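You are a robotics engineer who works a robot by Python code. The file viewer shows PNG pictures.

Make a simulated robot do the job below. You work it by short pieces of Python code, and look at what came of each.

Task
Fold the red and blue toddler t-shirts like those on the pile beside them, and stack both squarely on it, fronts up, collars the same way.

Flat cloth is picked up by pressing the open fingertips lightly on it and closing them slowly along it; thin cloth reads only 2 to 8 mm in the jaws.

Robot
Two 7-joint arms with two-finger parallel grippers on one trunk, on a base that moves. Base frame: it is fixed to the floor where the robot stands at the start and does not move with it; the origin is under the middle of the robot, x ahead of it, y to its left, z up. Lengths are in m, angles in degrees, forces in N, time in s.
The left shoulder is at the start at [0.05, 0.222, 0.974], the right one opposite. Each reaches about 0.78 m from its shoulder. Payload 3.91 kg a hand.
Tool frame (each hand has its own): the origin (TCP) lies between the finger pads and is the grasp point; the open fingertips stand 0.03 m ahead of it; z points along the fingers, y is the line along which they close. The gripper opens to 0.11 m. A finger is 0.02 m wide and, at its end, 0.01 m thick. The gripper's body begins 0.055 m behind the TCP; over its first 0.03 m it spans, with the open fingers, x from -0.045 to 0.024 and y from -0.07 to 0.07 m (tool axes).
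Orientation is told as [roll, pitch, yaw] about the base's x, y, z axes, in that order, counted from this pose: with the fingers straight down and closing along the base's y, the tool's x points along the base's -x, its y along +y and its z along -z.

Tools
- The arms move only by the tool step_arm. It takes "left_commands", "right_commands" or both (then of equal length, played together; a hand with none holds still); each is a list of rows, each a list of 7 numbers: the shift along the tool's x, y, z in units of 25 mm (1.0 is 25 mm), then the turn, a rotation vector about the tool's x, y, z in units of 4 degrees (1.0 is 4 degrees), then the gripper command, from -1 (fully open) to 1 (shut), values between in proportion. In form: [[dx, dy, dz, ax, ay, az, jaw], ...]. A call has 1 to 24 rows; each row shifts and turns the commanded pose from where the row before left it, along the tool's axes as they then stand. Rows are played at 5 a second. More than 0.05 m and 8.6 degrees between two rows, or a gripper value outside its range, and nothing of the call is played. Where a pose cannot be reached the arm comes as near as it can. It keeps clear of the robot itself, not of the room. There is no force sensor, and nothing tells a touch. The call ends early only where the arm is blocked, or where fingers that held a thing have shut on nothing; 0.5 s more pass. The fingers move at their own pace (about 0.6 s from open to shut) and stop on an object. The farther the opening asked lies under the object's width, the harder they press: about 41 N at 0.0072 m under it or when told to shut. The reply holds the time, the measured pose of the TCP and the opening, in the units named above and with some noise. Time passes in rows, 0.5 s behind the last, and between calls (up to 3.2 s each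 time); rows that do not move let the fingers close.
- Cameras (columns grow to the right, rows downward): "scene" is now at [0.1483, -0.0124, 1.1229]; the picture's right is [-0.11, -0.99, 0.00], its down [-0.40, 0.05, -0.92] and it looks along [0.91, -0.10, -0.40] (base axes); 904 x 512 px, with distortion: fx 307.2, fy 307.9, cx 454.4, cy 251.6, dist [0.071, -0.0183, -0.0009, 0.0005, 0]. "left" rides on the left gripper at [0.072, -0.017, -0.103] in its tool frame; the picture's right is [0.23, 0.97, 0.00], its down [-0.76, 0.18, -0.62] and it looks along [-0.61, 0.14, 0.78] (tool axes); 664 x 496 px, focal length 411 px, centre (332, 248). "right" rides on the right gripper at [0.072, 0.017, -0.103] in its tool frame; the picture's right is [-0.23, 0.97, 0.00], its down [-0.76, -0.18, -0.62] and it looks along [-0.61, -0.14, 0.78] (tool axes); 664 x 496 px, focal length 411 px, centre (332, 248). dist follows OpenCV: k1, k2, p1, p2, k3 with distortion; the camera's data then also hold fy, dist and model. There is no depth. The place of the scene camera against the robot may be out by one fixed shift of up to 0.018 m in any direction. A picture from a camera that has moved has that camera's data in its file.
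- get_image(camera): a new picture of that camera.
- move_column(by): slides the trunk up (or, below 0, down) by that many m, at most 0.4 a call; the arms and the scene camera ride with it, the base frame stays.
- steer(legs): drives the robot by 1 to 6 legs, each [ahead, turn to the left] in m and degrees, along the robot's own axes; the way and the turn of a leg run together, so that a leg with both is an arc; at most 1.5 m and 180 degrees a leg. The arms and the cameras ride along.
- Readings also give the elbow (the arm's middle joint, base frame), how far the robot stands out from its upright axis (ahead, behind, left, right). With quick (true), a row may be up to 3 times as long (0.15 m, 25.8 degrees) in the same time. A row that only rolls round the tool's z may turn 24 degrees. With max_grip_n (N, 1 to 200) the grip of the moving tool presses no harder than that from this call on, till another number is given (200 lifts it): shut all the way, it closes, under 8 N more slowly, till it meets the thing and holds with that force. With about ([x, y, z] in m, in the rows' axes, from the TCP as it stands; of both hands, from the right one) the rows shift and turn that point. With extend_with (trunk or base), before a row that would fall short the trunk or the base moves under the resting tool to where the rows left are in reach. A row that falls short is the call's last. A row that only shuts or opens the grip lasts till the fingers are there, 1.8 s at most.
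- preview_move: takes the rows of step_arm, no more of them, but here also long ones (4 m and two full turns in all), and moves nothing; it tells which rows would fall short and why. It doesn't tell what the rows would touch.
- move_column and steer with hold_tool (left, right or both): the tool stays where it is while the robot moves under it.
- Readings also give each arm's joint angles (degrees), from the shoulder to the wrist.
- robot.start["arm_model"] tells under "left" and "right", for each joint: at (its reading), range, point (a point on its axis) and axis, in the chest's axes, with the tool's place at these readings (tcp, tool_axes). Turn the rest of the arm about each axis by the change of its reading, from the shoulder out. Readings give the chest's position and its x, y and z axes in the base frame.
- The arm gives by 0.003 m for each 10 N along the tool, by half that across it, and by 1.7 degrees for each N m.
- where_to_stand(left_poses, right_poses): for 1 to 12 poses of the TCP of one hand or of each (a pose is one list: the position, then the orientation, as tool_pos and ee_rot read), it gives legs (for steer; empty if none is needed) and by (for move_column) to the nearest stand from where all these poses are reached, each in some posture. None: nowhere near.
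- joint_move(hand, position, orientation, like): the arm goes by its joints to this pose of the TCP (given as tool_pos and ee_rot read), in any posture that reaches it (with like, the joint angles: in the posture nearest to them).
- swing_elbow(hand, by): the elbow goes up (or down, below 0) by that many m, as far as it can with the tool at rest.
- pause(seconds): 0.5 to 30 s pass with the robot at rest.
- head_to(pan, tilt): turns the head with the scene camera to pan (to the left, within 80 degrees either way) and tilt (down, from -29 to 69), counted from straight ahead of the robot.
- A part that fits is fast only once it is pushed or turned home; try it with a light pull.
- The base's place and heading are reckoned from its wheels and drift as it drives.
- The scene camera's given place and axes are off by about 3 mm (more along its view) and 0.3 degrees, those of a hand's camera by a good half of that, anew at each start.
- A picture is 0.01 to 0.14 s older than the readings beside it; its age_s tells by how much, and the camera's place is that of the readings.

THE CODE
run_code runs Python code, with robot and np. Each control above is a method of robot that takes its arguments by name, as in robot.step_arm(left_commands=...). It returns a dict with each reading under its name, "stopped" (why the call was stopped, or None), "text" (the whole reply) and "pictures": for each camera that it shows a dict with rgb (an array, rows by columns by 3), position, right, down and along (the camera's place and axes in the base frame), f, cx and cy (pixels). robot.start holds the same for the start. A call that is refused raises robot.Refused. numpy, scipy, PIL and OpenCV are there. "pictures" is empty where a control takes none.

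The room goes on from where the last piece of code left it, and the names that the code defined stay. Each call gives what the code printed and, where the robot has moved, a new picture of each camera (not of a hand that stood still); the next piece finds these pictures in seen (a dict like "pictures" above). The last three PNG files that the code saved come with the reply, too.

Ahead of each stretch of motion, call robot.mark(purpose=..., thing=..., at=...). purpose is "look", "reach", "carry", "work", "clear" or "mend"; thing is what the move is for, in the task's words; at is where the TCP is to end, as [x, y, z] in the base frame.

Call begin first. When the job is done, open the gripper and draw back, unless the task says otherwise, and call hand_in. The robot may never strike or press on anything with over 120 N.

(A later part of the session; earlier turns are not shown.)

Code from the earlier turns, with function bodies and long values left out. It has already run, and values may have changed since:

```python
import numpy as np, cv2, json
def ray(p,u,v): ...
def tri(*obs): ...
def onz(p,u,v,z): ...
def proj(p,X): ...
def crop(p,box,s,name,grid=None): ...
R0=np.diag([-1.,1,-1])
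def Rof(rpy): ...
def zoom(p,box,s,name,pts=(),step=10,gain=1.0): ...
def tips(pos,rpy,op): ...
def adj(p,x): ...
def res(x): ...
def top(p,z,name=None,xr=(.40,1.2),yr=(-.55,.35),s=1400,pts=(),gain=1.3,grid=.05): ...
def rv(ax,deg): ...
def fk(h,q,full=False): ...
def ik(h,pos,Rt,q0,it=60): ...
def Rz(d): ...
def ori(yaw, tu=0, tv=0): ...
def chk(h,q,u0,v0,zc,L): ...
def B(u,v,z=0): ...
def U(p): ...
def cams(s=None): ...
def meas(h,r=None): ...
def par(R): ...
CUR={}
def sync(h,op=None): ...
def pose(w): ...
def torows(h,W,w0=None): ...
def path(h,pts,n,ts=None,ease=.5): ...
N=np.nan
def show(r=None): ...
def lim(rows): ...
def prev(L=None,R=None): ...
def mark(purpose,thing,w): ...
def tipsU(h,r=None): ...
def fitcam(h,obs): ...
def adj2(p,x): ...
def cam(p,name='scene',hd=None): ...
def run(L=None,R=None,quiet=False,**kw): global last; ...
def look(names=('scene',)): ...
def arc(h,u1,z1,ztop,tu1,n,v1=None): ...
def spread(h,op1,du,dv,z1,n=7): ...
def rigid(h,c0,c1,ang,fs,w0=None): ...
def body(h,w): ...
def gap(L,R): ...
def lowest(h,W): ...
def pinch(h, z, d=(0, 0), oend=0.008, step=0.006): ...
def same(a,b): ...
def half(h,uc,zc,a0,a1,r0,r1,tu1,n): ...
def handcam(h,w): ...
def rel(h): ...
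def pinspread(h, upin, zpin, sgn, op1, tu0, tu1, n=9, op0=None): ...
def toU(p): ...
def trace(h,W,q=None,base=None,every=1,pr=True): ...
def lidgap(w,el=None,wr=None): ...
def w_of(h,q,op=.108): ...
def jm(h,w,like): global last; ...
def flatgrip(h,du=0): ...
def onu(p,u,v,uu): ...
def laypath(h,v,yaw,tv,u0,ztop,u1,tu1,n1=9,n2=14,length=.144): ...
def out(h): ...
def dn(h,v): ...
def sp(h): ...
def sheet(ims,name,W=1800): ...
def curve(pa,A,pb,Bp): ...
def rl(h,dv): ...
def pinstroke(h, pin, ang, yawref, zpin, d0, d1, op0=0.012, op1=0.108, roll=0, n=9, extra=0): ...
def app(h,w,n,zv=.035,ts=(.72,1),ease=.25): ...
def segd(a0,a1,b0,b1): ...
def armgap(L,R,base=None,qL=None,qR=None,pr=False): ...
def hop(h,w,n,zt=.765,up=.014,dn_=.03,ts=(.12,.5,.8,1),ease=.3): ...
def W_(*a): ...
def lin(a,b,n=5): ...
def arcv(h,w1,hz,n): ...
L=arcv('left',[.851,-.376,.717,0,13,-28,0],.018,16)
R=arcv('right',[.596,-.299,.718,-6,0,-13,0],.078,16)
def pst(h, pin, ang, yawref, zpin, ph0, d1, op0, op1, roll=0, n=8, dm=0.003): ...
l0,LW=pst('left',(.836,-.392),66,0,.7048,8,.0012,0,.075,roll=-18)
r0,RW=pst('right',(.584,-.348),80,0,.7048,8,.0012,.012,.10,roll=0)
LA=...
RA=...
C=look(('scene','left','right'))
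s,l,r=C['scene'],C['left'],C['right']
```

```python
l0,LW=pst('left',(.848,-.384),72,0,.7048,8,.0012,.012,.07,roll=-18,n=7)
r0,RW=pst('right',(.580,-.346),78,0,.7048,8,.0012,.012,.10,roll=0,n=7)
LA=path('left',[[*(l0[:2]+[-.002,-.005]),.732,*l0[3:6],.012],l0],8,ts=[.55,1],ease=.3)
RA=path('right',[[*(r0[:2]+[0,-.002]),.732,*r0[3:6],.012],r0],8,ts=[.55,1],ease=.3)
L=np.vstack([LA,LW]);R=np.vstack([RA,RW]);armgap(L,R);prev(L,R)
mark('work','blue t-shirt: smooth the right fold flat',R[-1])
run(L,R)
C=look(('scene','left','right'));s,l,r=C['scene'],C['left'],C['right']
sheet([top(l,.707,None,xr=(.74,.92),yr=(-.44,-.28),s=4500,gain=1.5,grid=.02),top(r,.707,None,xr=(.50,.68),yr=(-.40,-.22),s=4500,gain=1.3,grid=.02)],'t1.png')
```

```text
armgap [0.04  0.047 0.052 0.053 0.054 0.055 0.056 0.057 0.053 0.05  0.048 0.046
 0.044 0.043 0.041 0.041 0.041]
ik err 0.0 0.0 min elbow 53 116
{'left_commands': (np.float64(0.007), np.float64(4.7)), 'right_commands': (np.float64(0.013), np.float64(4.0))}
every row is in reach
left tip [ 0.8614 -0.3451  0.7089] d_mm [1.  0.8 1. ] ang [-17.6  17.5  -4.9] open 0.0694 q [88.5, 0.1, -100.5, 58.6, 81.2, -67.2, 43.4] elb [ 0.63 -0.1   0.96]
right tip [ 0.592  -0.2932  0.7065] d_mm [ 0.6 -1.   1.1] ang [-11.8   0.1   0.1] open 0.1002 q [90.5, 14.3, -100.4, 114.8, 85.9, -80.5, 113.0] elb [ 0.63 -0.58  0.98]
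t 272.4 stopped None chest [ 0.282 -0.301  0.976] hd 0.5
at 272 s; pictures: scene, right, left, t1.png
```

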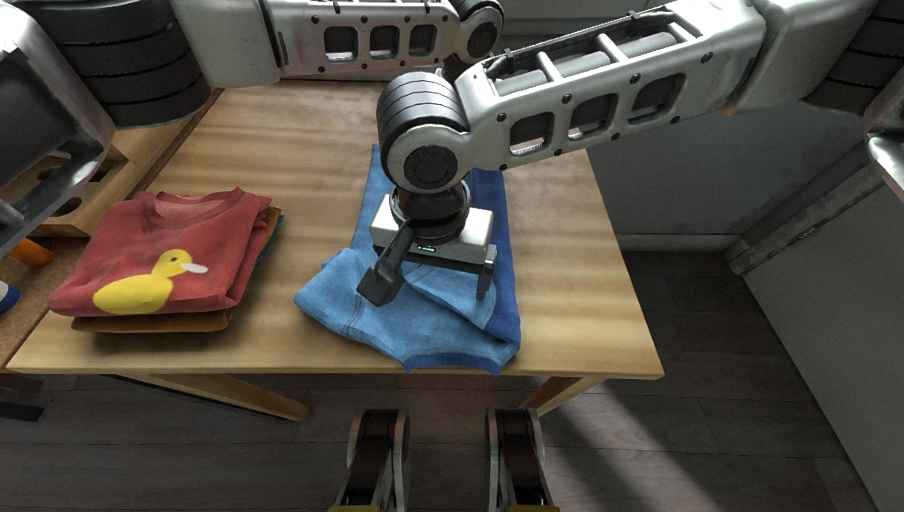

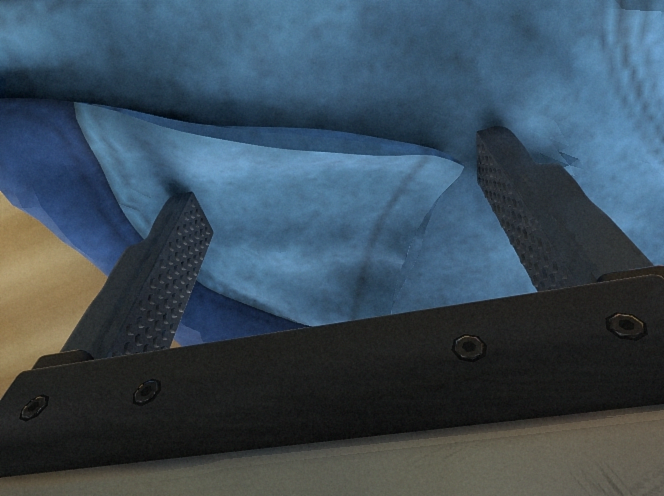

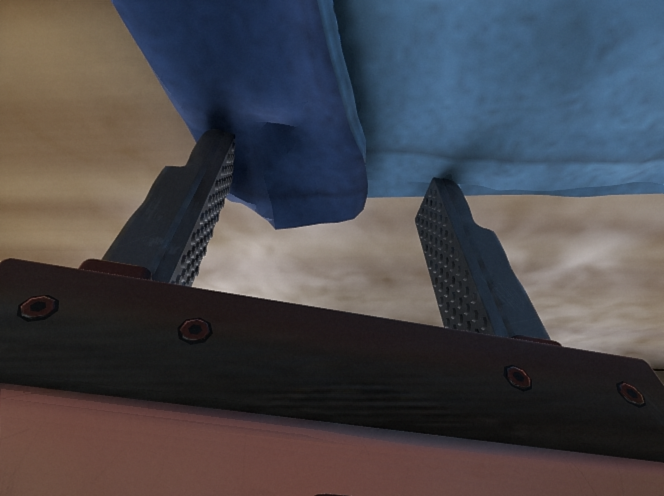

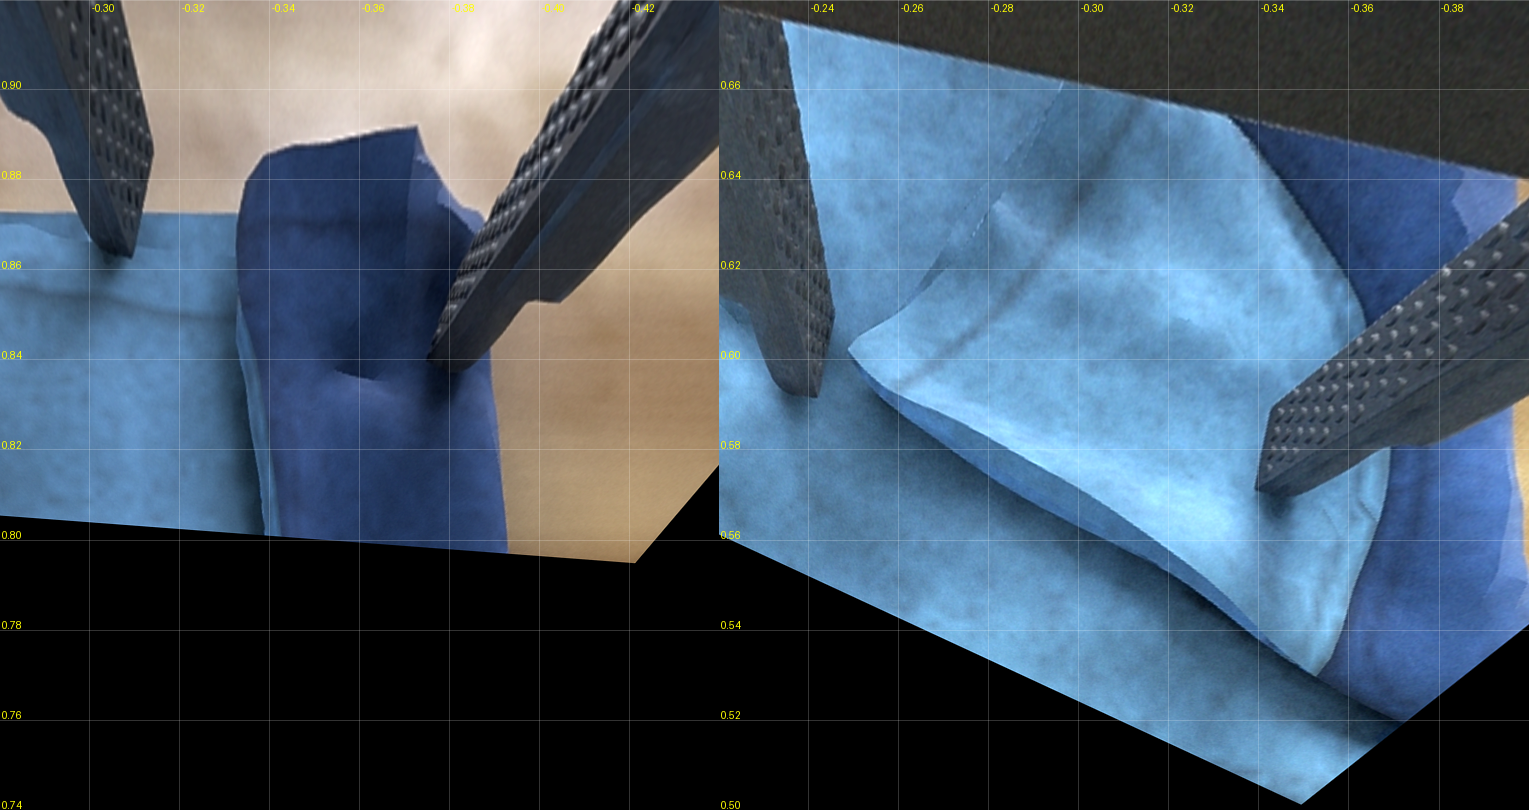

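```python
print([onz(s,*p,.705) for p in[(373,145),(367,180),(358,220),(294,300),(345,250)]])
zoom(s,(280,130,420,350),4.5,'z1.png',step=10,gain=1.1)
for tuL in(6,14,22):
  for yawR,tuR,tvR in[(-15,0,0),(-15,1,4),(-15,8,2),(-15,-8,6),(-35,4,6)]:
    a=trace('left',[W_(.852,-.193,.704,0,tuL,0,.034)],pr=False)
    print(tuL,yawR,tuR,tvR,end=' ');import io,contextlib
    f=io.StringIO()
    with contextlib.redirect_stdout(f): a,b=armgap(lin(CUR['left'],W_(.852,-.193,.704,0,tuL,0,.034),3),lin(CUR['right'],W_(.575,-.142,.704,yawR,tuR,tvR,.04),3))
    print(f.getvalue().replace('\n',' '),a[-1][3].round(2),b[-1][0].round(0))
```

```text
[array([ 0.8757, -0.1672,  0.705 ]), array([ 0.7874, -0.1704,  0.705 ]), array([ 0.7031, -0.1706,  0.705 ]), array([ 0.5741, -0.1157,  0.705 ]), array([ 0.6492, -0.1624,  0.705 ])]
6 -15 0 0 armgap [0.041 0.042 0.016] ik err 0.0 0.0 min elbow 58 87  [0.62 0.   0.95] [ 87. -15. -97.  87.  87. -83. 117.]
6 -15 1 4 armgap [0.041 0.049 0.03 ] ik err 0.0 0.0 min elbow 58 91  [0.62 0.   0.95] [ 86. -12. -97.  91.  84. -81. 119.]
6 -15 8 2 armgap [0.041 0.056 0.016] ik err 0.0 0.0 min elbow 58 93  [0.62 0.   0.95] [ 87. -14. -98.  93.  78. -84. 124.]
6 -15 -8 6 armgap [0.041 0.039 0.026] ik err 0.0 0.0 min elbow 58 87  [0.62 0.   0.95] [ 84.  -9. -95.  87.  91. -79. 112.]
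6 -35 4 6 armgap [0.041 0.055 0.03 ] ik err 0.0 0.0 min elbow 58 95  [0.62 0.   0.95] [ 84. -11. -95.  95.  78. -82. 141.]
14 -15 0 0 armgap [0.041 0.041 0.03 ] ik err 0.0 0.0 min elbow 58 87  [0.61 0.02 0.95] [ 87. -15. -97.  87.  87. -83. 117.]
14 -15 1 4 armgap [0.041 0.047 0.043] ik err 0.0 0.0 min elbow 58 91  [0.61 0.02 0.95] [ 86. -12. -97.  91.  84. -81. 119.]
14 -15 8 2 armgap [0.041 0.055 0.03 ] ik err 0.0 0.0 min elbow 58 93  [0.61 0.02 0.95] [ 87. -14. -98.  93.  78. -84. 124.]
14 -15 -8 6 armgap [0.041 0.035 0.022] ik err 0.0 0.0 min elbow 58 87  [0.61 0.02 0.95] [ 84.  -9. -95.  87.  91. -79. 112.]
14 -35 4 6 armgap [0.041 0.054 0.037] ik err 0.0 0.0 min elbow 58 95  [0.61 0.02 0.95] [ 84. -11. -95.  95.  78. -82. 141.]
22 -15 0 0 armgap [0.041 0.037 0.024] ik err 0.0 0.0 min elbow 58 87  [0.6  0.04 0.95] [ 87. -15. -97.  87.  87. -83. 117.]
22 -15 1 4 armgap [0.041 0.042 0.035] ik err 0.0 0.0 min elbow 58 91  [0.6  0.04 0.95] [ 86. -12. -97.  91.  84. -81. 119.]
22 -15 8 2 armgap [0.041 0.052 0.04 ] ik err 0.0 0.0 min elbow 58 93  [0.6  0.04 0.95] [ 87. -14. -98.  93.  78. -84. 124.]
22 -15 -8 6 armgap [0.041 0.031 0.012] ik err 0.0 0.0 min elbow 58 87  [0.6  0.04 0.95] [ 84.  -9. -95.  87.  91. -79. 112.]
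22 -35 4 6 armgap [0.041 0.049 0.042] ik err 0.0 0.0 min elbow 58 95  [0.6  0.04 0.95] [ 84. -11. -95.  95.  78. -82. 141.]
at 272 s; pictures: z1.png
```

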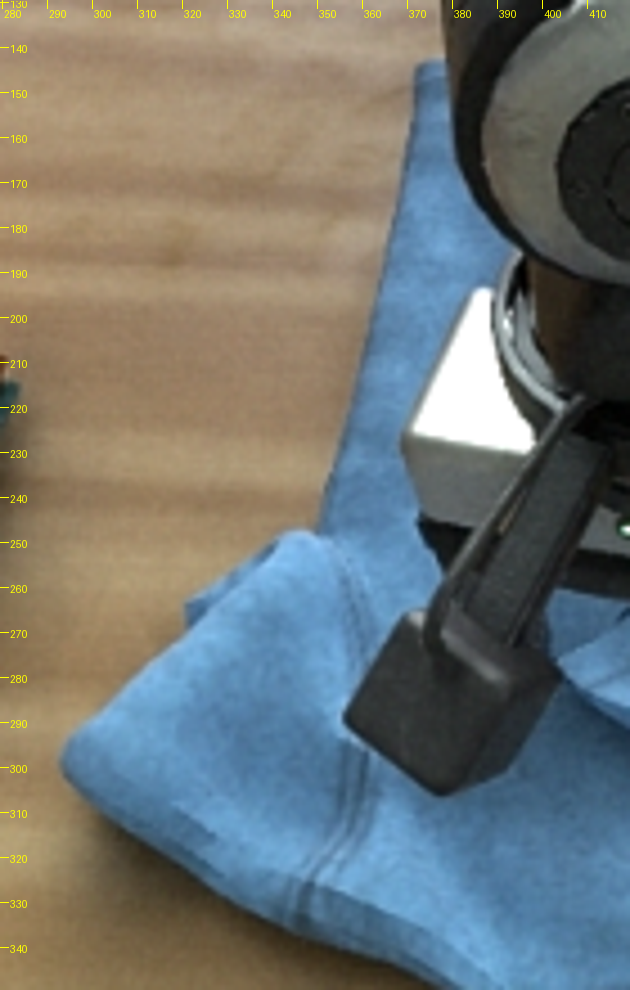

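```python
l0=W_(.853,-.191,.7024+.008*np.sin(np.radians(15)),0,15,0,.034)
r0=W_(.577,-.143,.7040,-16,1,2.5,.040)
LA=hop('left',l0,14,zt=.755,up=.016,dn_=.028);RA=hop('right',r0,14,zt=.755,up=.018,dn_=.030)
armgap(LA,RA);prev(LA,RA);print(LA[-4:,:3].round(3),RA[-4:,:3].round(3))
mark('reach','blue t-shirt: left sleeve and left hem corner',r0)
run(LA[:11],RA[:11])
C=look(('scene','left','right'));s,l,r=C['scene'],C['left'],C['right']
sheet([top(l,.705,None,xr=(.76,.92),yr=(-.27,-.11),s=4500,gain=1.5,grid=.02),top(r,.712,None,xr=(.52,.68),yr=(-.24,-.08),s=4500,gain=1.3,grid=.02)],'t1.png')
```

```text
armgap [0.041 0.042 0.042 0.044 0.045 0.046 0.046 0.045 0.037 0.032 0.032 0.035
 0.039 0.038]
ik err 0.0 0.0 min elbow 59 90
{'left_commands': (np.float64(0.023), np.float64(3.2)), 'right_commands': (np.float64(0.023), np.float64(0.8))}
every row is in reach
[[ 0.853 -0.198  0.731]
 [ 0.853 -0.194  0.722]
 [ 0.853 -0.192  0.713]
 [ 0.853 -0.191  0.704]] [[ 0.578 -0.15   0.732]
 [ 0.577 -0.146  0.724]
 [ 0.577 -0.144  0.714]
 [ 0.577 -0.143  0.704]]
left tip [ 0.8542 -0.1969  0.7303] d_mm [ 0.9  0.9 -0.6] ang [ 0.1 15.1  0. ] open 0.0346 q [93.2, 22.8, -101.2, 77.5, 82.4, -72.3, 56.6] elb [0.61 0.02 0.99]
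right tip [ 0.5784 -0.1503  0.732 ] d_mm [ 0.7 -0.7 -0.5] ang [-15.9   0.8   2.6] open 0.0412 q [91.2, -11.3, -95.2, 91.7, 89.6, -82.3, 119.2] elb [ 0.62 -0.44  0.98]
t 275.1 stopped None chest [ 0.282 -0.301  0.975] hd 0.5
at 275 s; pictures: scene, right, left, t1.png
```

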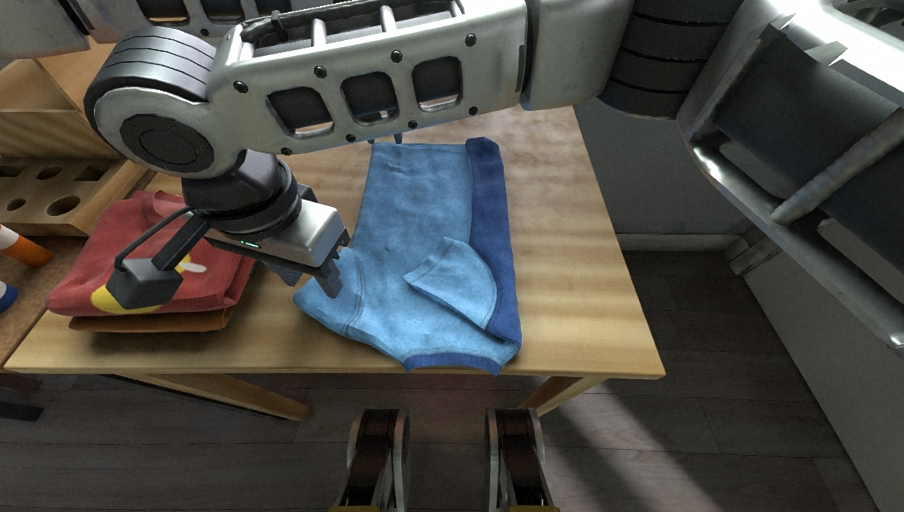

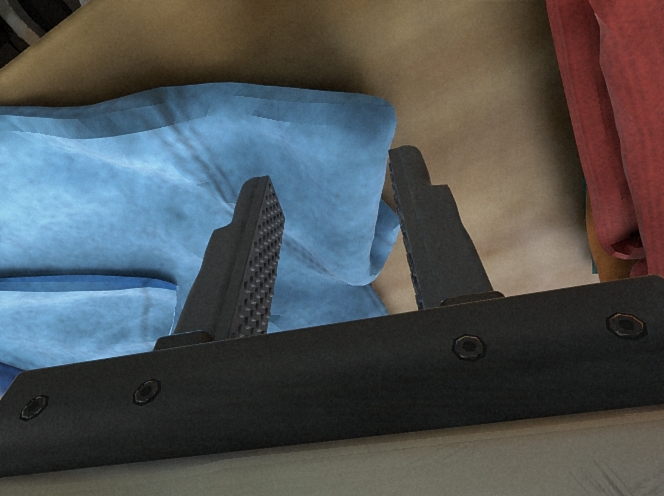

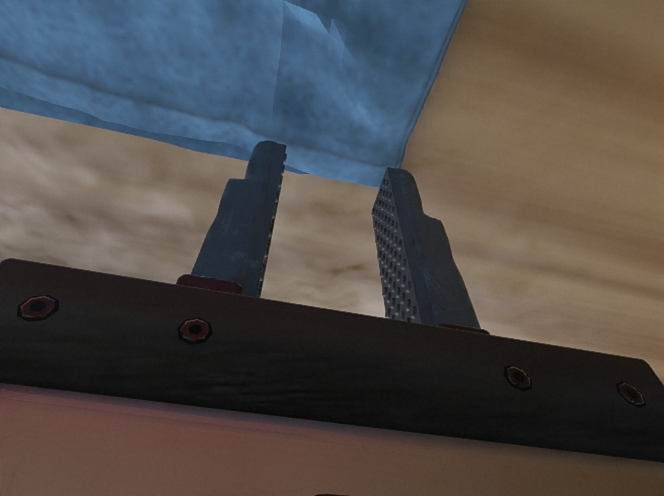

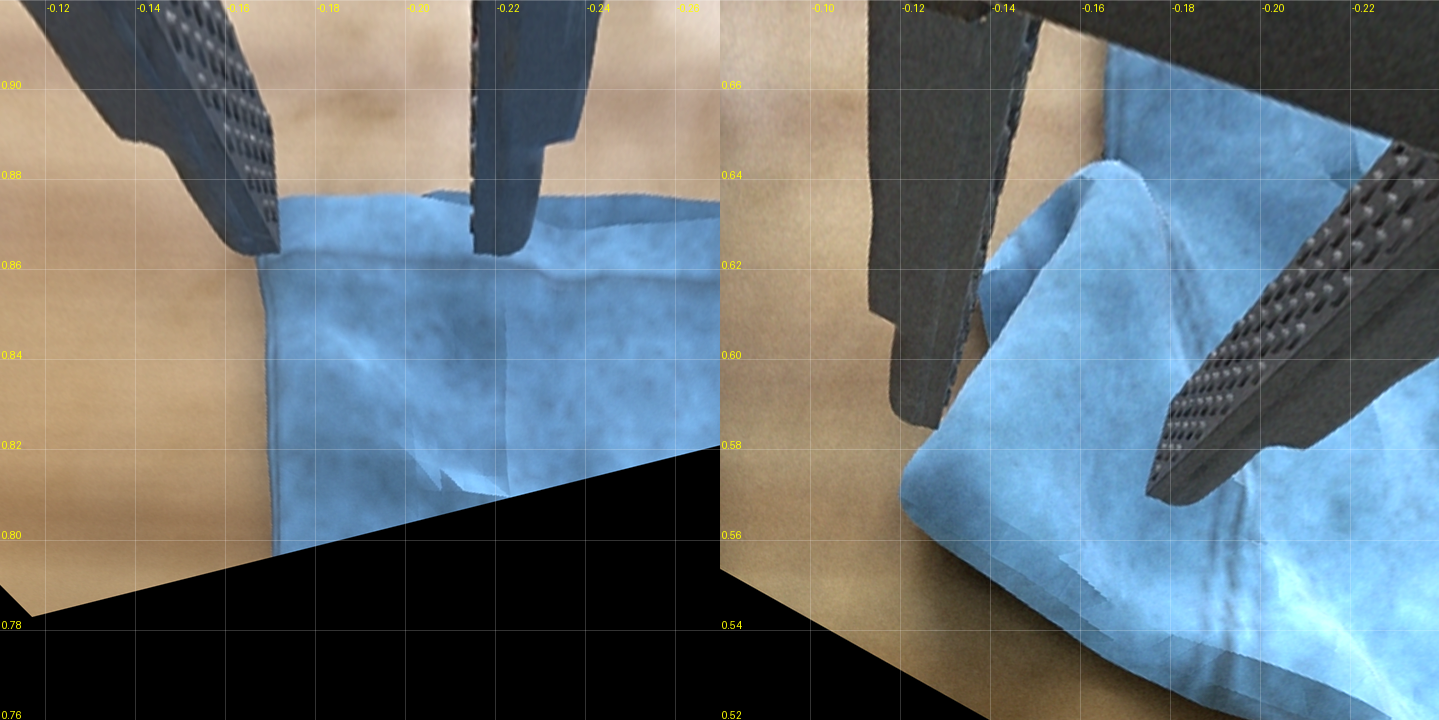

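```python
r0=W_(.574,-.149,.7040,-16,1,2,.040)
LA=path('left',[l0],4,ease=.5);RA=path('right',[r0],4,ease=.5)
run(LA,RA)
L,R=same(pinch('left',l0[2],d=(0,-1)),pinch('right',r0[2],d=(-.276,-.961),oend=.010))
mark('work','blue t-shirt: pinch left sleeve and hem corner',R[-1])
run(L,R)
```

```text
left tip [ 0.854 -0.191  0.706] d_mm [ 1.  -0.   1.5] ang [-0.  15.3 -0.2] open 0.0336 q [90.5, 23.6, -101.9, 77.4, 80.2, -69.7, 56.7] elb [0.61 0.02 0.97]
right tip [ 0.5751 -0.1504  0.7055] d_mm [ 1.1 -1.4  1.5] ang [-15.9   1.    2. ] open 0.0392 q [88.5, -12.1, -98.1, 91.1, 87.0, -80.5, 119.7] elb [ 0.62 -0.44  0.96]
t 276.6 stopped None chest [ 0.282 -0.301  0.975] hd 0.5
left tip [ 0.8544 -0.2032  0.706 ] d_mm [1.4 0.8 1.5] ang [ 0.  14.9  0.1] open 0.0034 q [90.4, 21.4, -101.5, 75.8, 80.5, -70.7, 57.1] elb [0.61 0.01 0.97]
right tip [ 0.5703 -0.164   0.7052] d_mm [ 0.4 -0.6  1.2] ang [-15.9   1.2   2.3] open 0.0084 q [89.9, -9.7, -99.0, 95.5, 87.3, -79.2, 121.7] elb [ 0.62 -0.45  0.97]
t 283.3 stopped None chest [ 0.282 -0.301  0.974] hd 0.5
at 283 s; pictures: scene, right, left
```

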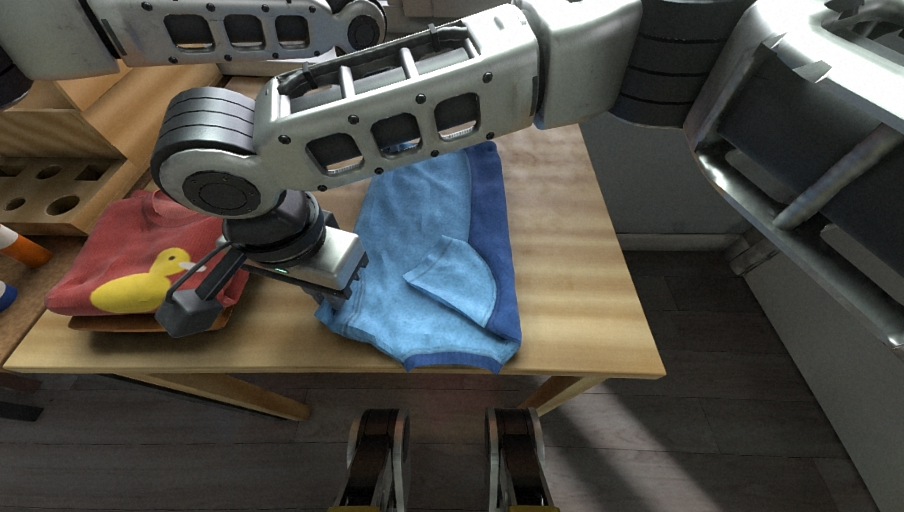

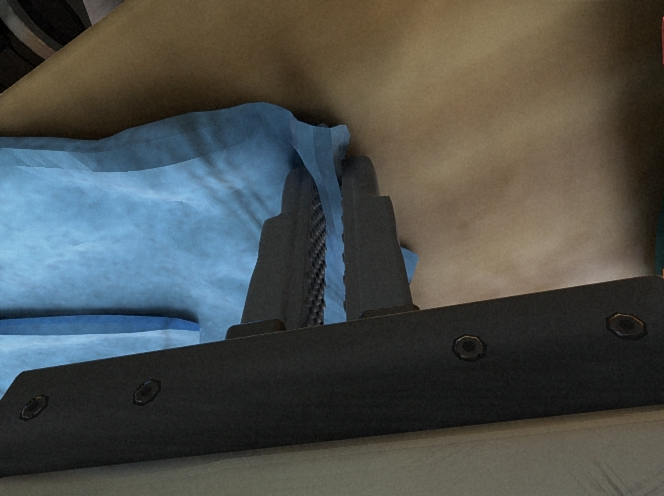

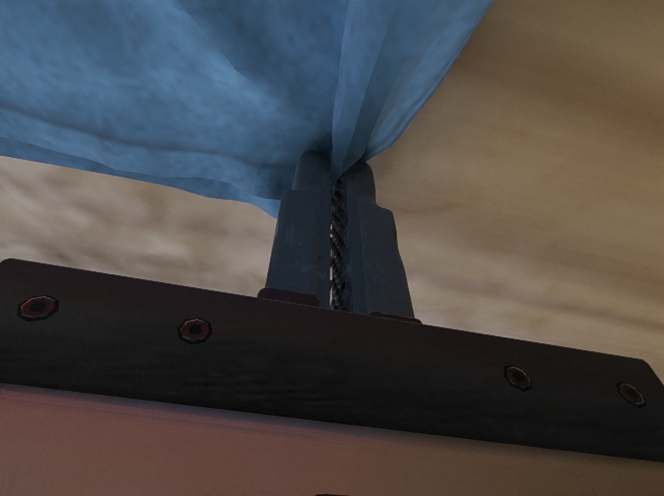

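```python
L=arcv('left',[.853,-.253,.717,0,14,26,0],.022,14);R=arcv('right',[.572,-.290,.724,12,0,30,0],.050,14)
armgap(L,R);prev(L,R)
mark('work','blue t-shirt: fold the left side onto the back',R[-1])
run(L,R)
C=look(('scene','left','right'));s,l,r=C['scene'],C['left'],C['right']
top(s,.707,'t1.png',xr=(.44,.94),yr=(-.52,-.10),s=2000,gain=1.15)
```

```text
armgap [0.053 0.052 0.053 0.057 0.057 0.06  0.063 0.068 0.073 0.077 0.081 0.084
 0.086 0.087]
ik err 0.0 0.0 min elbow 48 97
{'left_commands': (np.float64(0.008), np.float64(2.3)), 'right_commands': (np.float64(0.017), np.float64(3.5))}
every row is in reach
left tip [ 0.8532 -0.2531  0.717 ] d_mm [ 0.2 -0.1 -0. ] ang [ 0.1 14.  26.1] open 0.0032 q [91.2, -7.7, -110.0, 48.4, 78.8, -90.4, 60.1] elb [ 0.62 -0.14  0.97]
right tip [ 0.573  -0.2909  0.724 ] d_mm [ 1.  -0.9  0. ] ang [12.2 -0.2 29.9] open 0.0056 q [81.4, 37.9, -95.5, 131.7, 75.1, -56.7, 83.6] elb [ 0.58 -0.69  0.94]
t 286.8 stopped None chest [ 0.282 -0.301  0.975] hd 0.5
at 287 s; pictures: scene, right, left, t1.png
```

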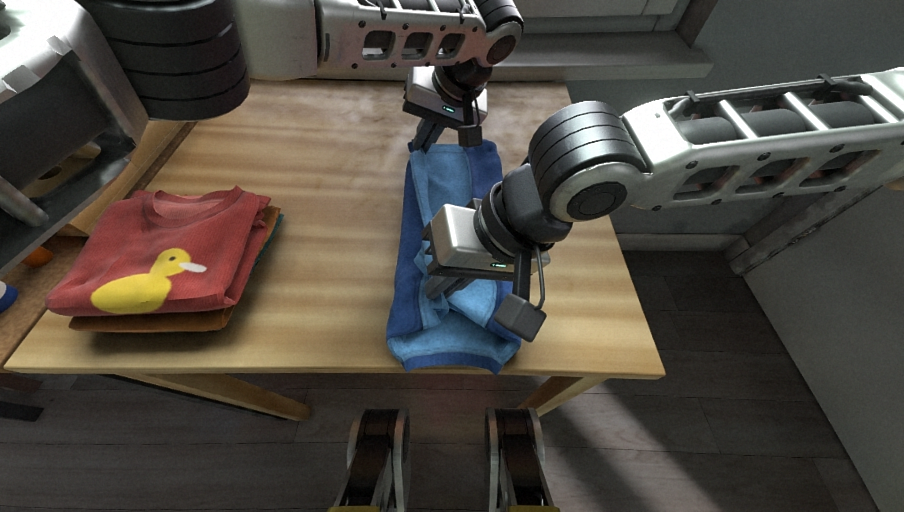

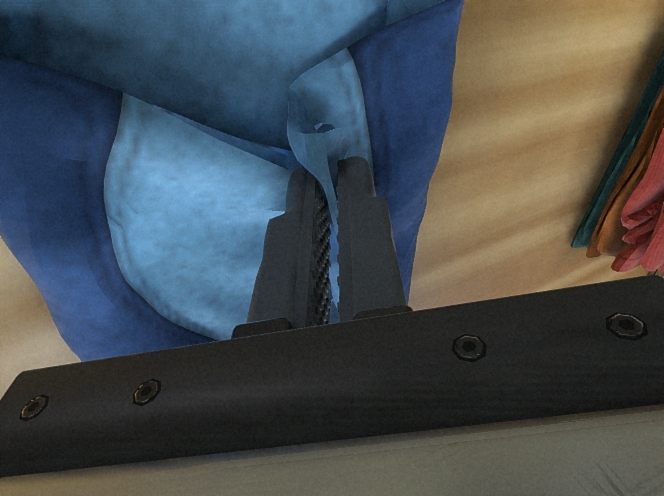

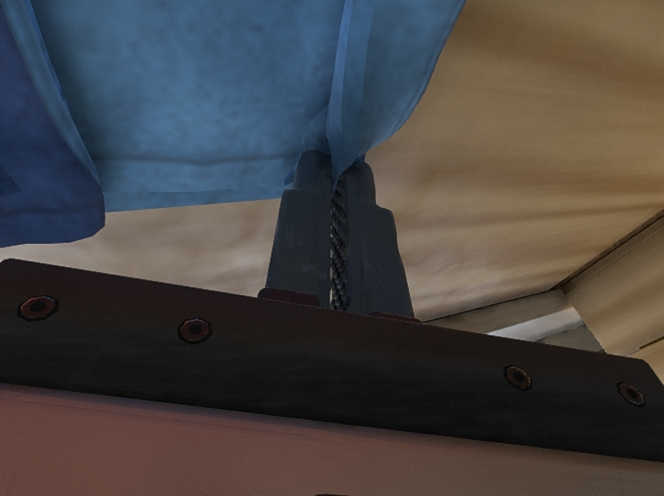

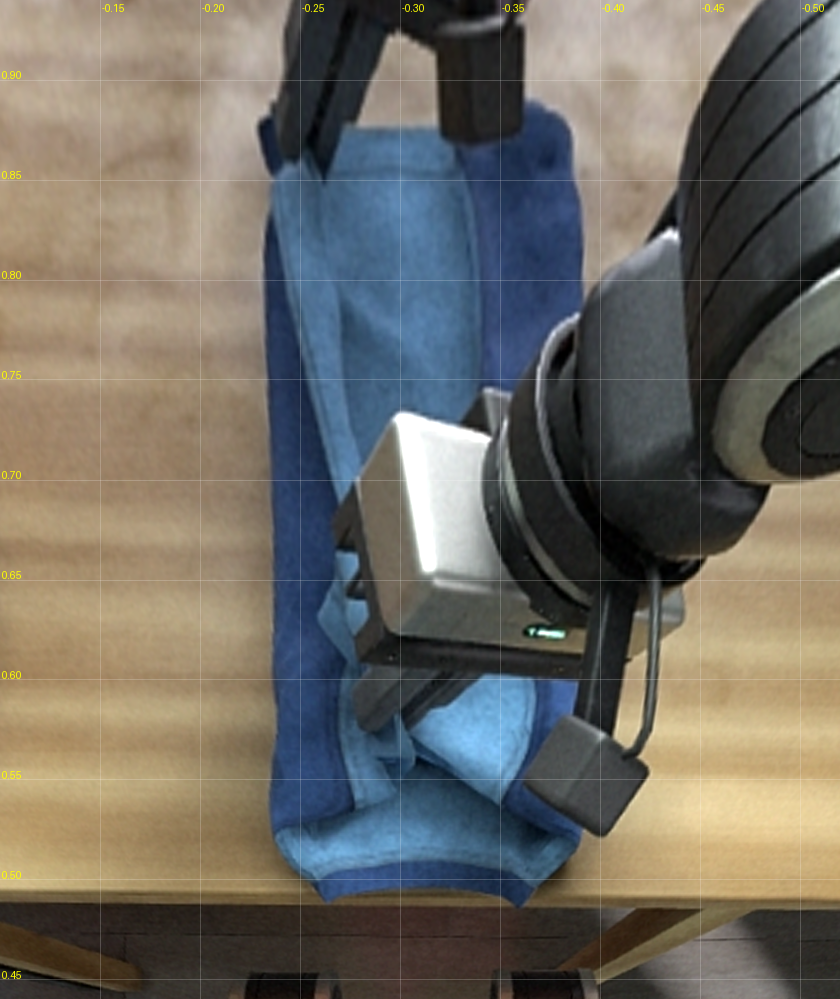

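```python
LA=path('left',[[.853,-.255,.718,N,N,N,.014],[.853,-.261,.722,2,N,24,.026],[.850,-.262,.748,7,14,14,.026],[.846,-.252,.750,11,14,7,.018]],9,ts=[.2,.4,.8,1],ease=.1)
RA=path('right',[[.572,-.292,.725,N,N,N,.016],[.572,-.297,.729,N,N,27,.030],[.574,-.298,.758,N,N,14,.030],[.578,-.284,.762,N,N,6,.022]],9,ts=[.2,.4,.8,1],ease=.1)
LA[:,6]=np.where(LA[:,6]<.006,0,np.maximum(LA[:,6],.012));RA[:,6]=np.maximum(RA[:,6],.014)
armgap(LA,RA);print(lim(torows('left',LA)),lim(torows('right',RA)))
mark('clear','blue t-shirt: let go of the left fold',RA[-1])
run(LA,RA)
C=look(('scene','left','right'));s,l,r=C['scene'],C['left'],C['right']
sheet([top(l,.71,None,xr=(.74,.92),yr=(-.36,-.20),s=4500,gain=1.5,grid=.02),top(r,.712,None,xr=(.51,.69),yr=(-.38,-.20),s=4500,gain=1.3,grid=.02)],'t1.png')
```

```text
armgap [0.087 0.087 0.086 0.086 0.085 0.083 0.08  0.076 0.071]
ik err 0.0 0.0 min elbow 48 120
(np.float64(0.01), np.float64(4.4)) (np.float64(0.012), np.float64(4.3))
left tip [ 0.8468 -0.2517  0.7497] d_mm [ 0.8  0.3 -0.3] ang [11.2 13.9  7. ] open 0.0184 q [95.3, 9.7, -101.2, 69.3, 83.0, -81.2, 72.4] elb [ 0.63 -0.05  1.  ]
right tip [ 0.5785 -0.2846  0.762 ] d_mm [ 0.5 -0.6 -0. ] ang [12.1  0.   6.1] open 0.0222 q [95.0, 17.6, -93.1, 120.3, 92.0, -80.2, 90.8] elb [ 0.62 -0.59  1.  ]
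t 294.0 stopped None chest [ 0.282 -0.301  0.974] hd 0.5
at 294 s; pictures: scene, right, left, t1.png
```

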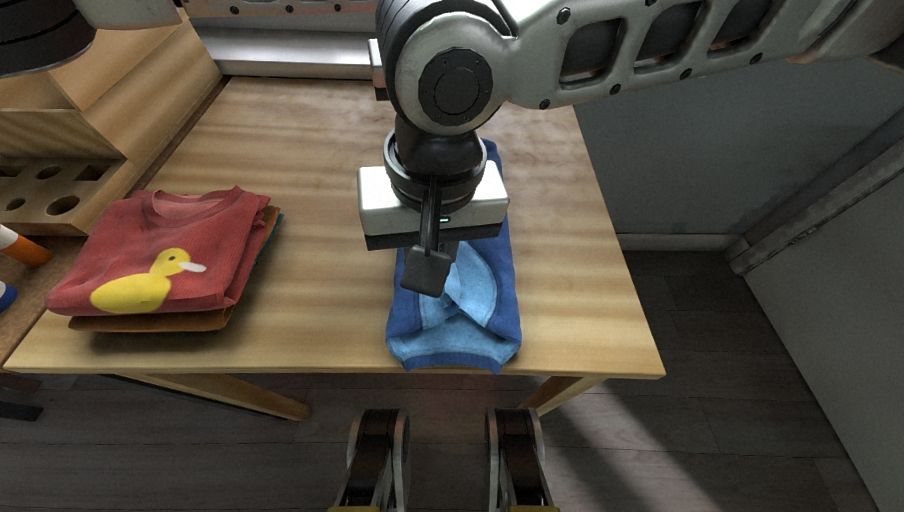

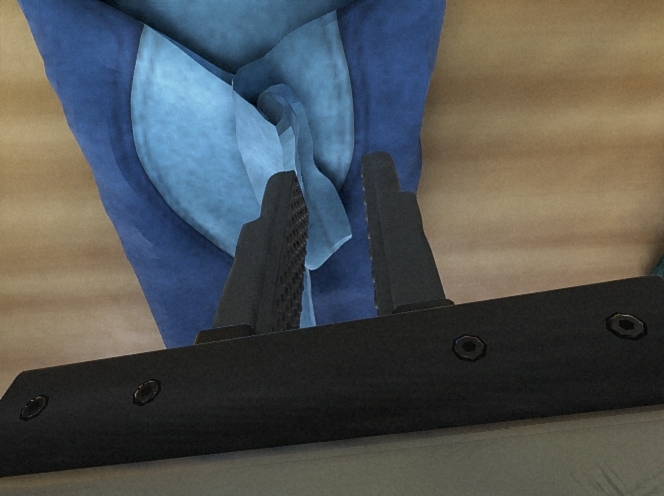

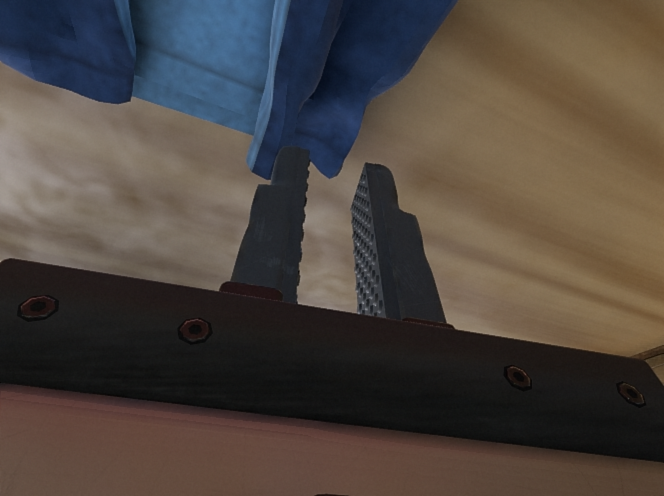

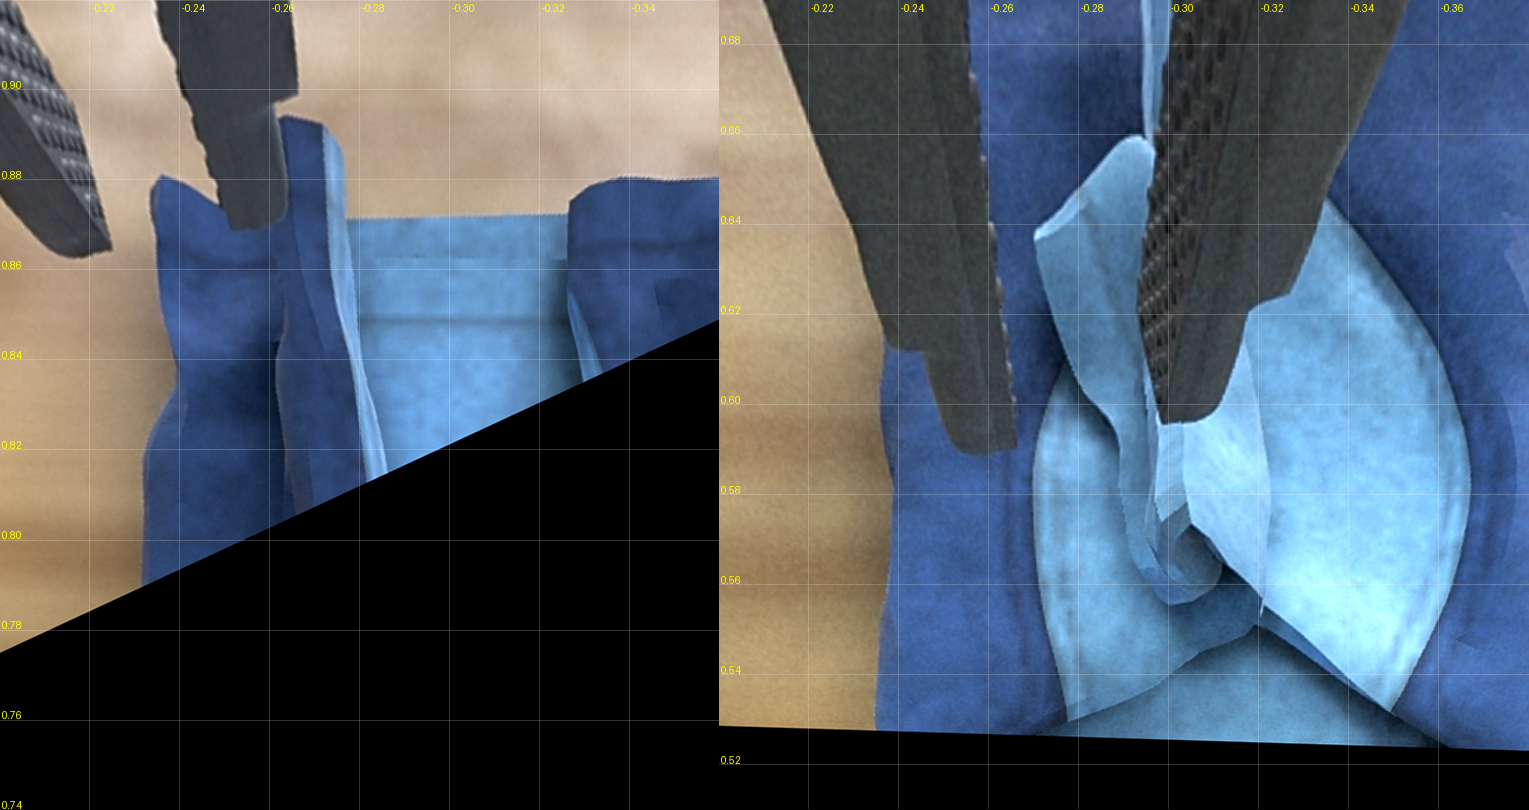

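```python
l0,LW=pst('left',(.850,-.241),-80,0,.7048,8,.0012,0,.072,roll=13,n=8)
r0,RW=pst('right',(.574,-.257),-77,0,.7048,9,.004,0,.108,roll=0,n=8,dm=.005)
LA=path('left',[[*(l0[:2]+[-.001,.005]),.730,*l0[3:6],0],l0],9,ts=[.58,1],ease=.3)
RA=path('right',[[*(r0[:2]+[0,.005]),.735,*r0[3:6],0],r0],9,ts=[.58,1],ease=.3)
for A in(LA,RA):A[:,6]=np.where(A[:,6]<.012,0,A[:,6])
L=np.vstack([LA,LW]);R=np.vstack([RA,RW]);print(l0.round(3),r0.round(3));armgap(L,R);prev(L,R)
mark('work','blue t-shirt: smooth the left fold flat',R[-1])
run(L,R)
C=look(('scene','left','right'));s,l,r=C['scene'],C['left'],C['right']
sheet([top(l,.707,None,xr=(.74,.92),yr=(-.38,-.20),s=4500,gain=1.5,grid=.02),top(r,.710,None,xr=(.50,.68),yr=(-.41,-.21),s=4500,gain=1.3,grid=.02)],'t1.png')
```

```text
[ 0.851 -0.246  0.707 11.591 14.252 -5.422  0.   ] [ 0.575 -0.262  0.706 13.156  2.041 -8.767  0.   ]
armgap [0.072 0.073 0.074 0.075 0.076 0.076 0.075 0.075 0.076 0.077 0.076 0.076
 0.075 0.075 0.075 0.075 0.074 0.074 0.074]
ik err 0.0 0.0 min elbow 62 107
{'left_commands': (np.float64(0.006), np.float64(3.2)), 'right_commands': (np.float64(0.01), np.float64(3.9))}
every row is in reach
left tip [ 0.8576 -0.2808  0.7077] d_mm [0.5 0.6 0.5] ang [ 9.8 12.7  1.4] open 0.0718 q [89.3, 5.9, -100.3, 61.3, 82.7, -74.6, 67.3] elb [ 0.63 -0.07  0.97]
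right tip [ 0.5888 -0.3151  0.7091] d_mm [ 1.5 -0.6  2.3] ang [12.8  0.8 -1.6] open 0.1074 q [94.2, 16.7, -103.2, 118.4, 87.4, -79.2, 89.1] elb [ 0.62 -0.59  0.99]
t 298.0 stopped None chest [ 0.282 -0.301  0.975] hd 0.5
at 298 s; pictures: scene, right, left, t1.png
```

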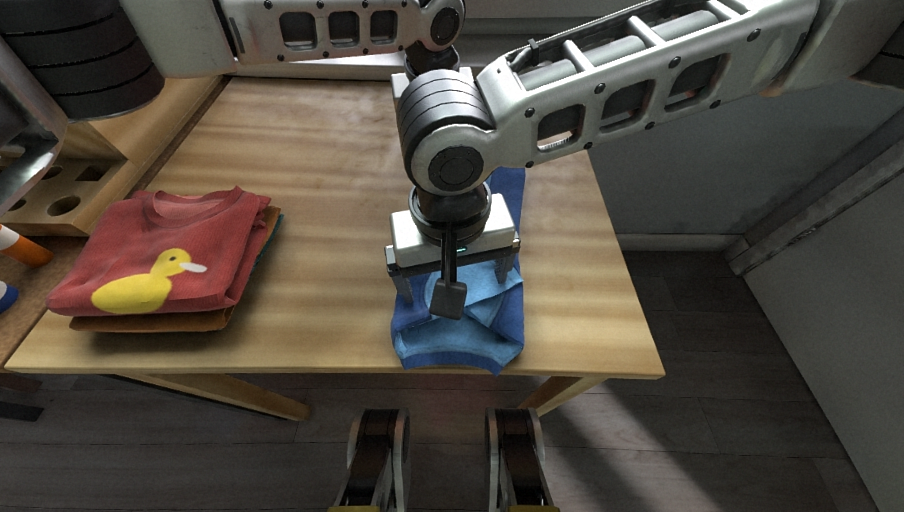

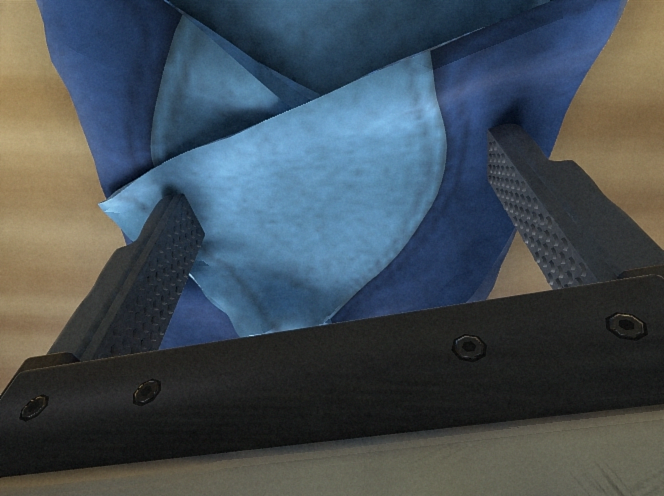

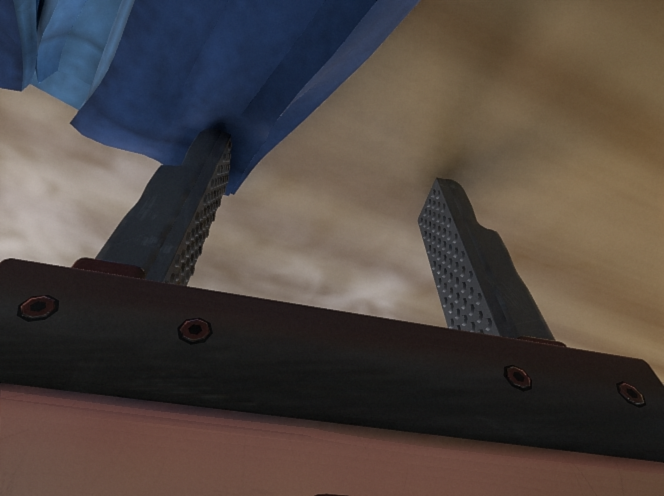

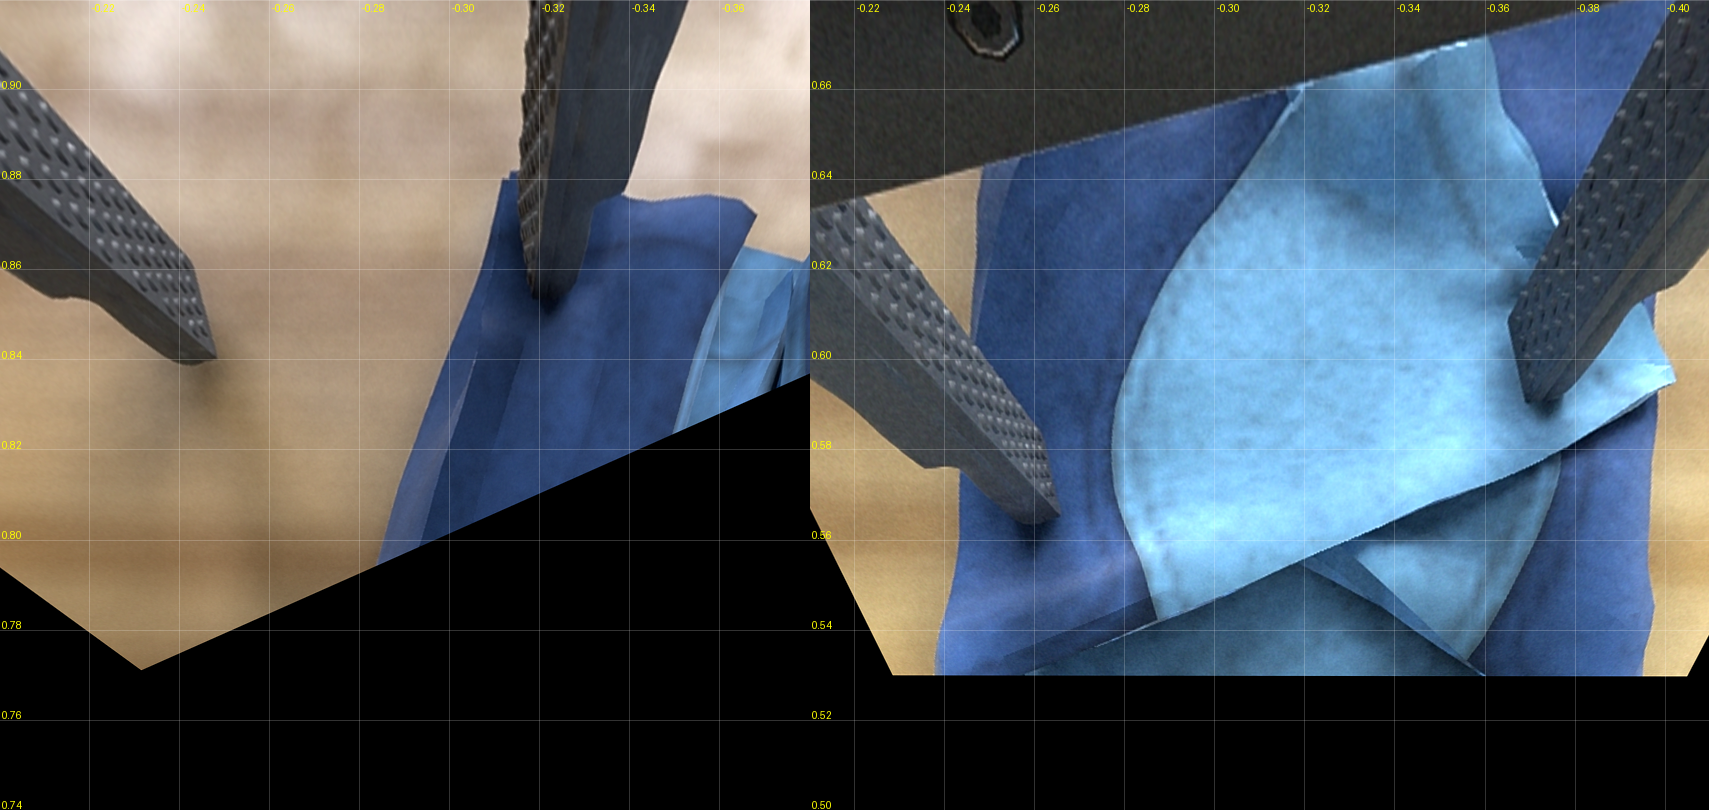

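```python
w=CUR['left'].copy()
L=path('left',[[w[0],w[1],w[2]-.0012,N,N,N,N],[w[0]-.007,w[1]+.070,w[2]-.0012,2,N,1.2,N]],10,ts=[.12,1],ease=.5)
mark('mend','blue t-shirt: draw the hem end back in line',L[-1])
armgap(L,np.array([CUR['right']]*len(L)))
run(L,None)
C=look(('scene','left'));s,l=C['scene'],C['left']
top(l,.707,'t1.png',xr=(.74,.92),yr=(-.40,-.16),s=4500,gain=1.5,grid=.02)
```

```text
armgap [0.074 0.074 0.074 0.075 0.076 0.077 0.078 0.079 0.081 0.082]
ik err 0.0 0.0 min elbow 61 118
left tip [ 0.8505 -0.2119  0.7077] d_mm [ 0.3 -0.5  1.7] ang [ 2.  13.3  0.7] open 0.072 q [89.7, 19.6, -100.0, 74.2, 80.9, -73.2, 58.8] elb [0.62 0.   0.97]
right tip [ 0.5887 -0.3151  0.709 ] d_mm [ 1.4 -0.6  2.2] ang [12.8  0.8 -1.6] open 0.1076 q [94.2, 16.7, -103.2, 118.4, 87.4, -79.2, 89.1] elb [ 0.62 -0.59  0.99]
t 300.4 stopped None chest [ 0.282 -0.301  0.975] hd 0.5
at 301 s; pictures: scene, left, t1.png
```

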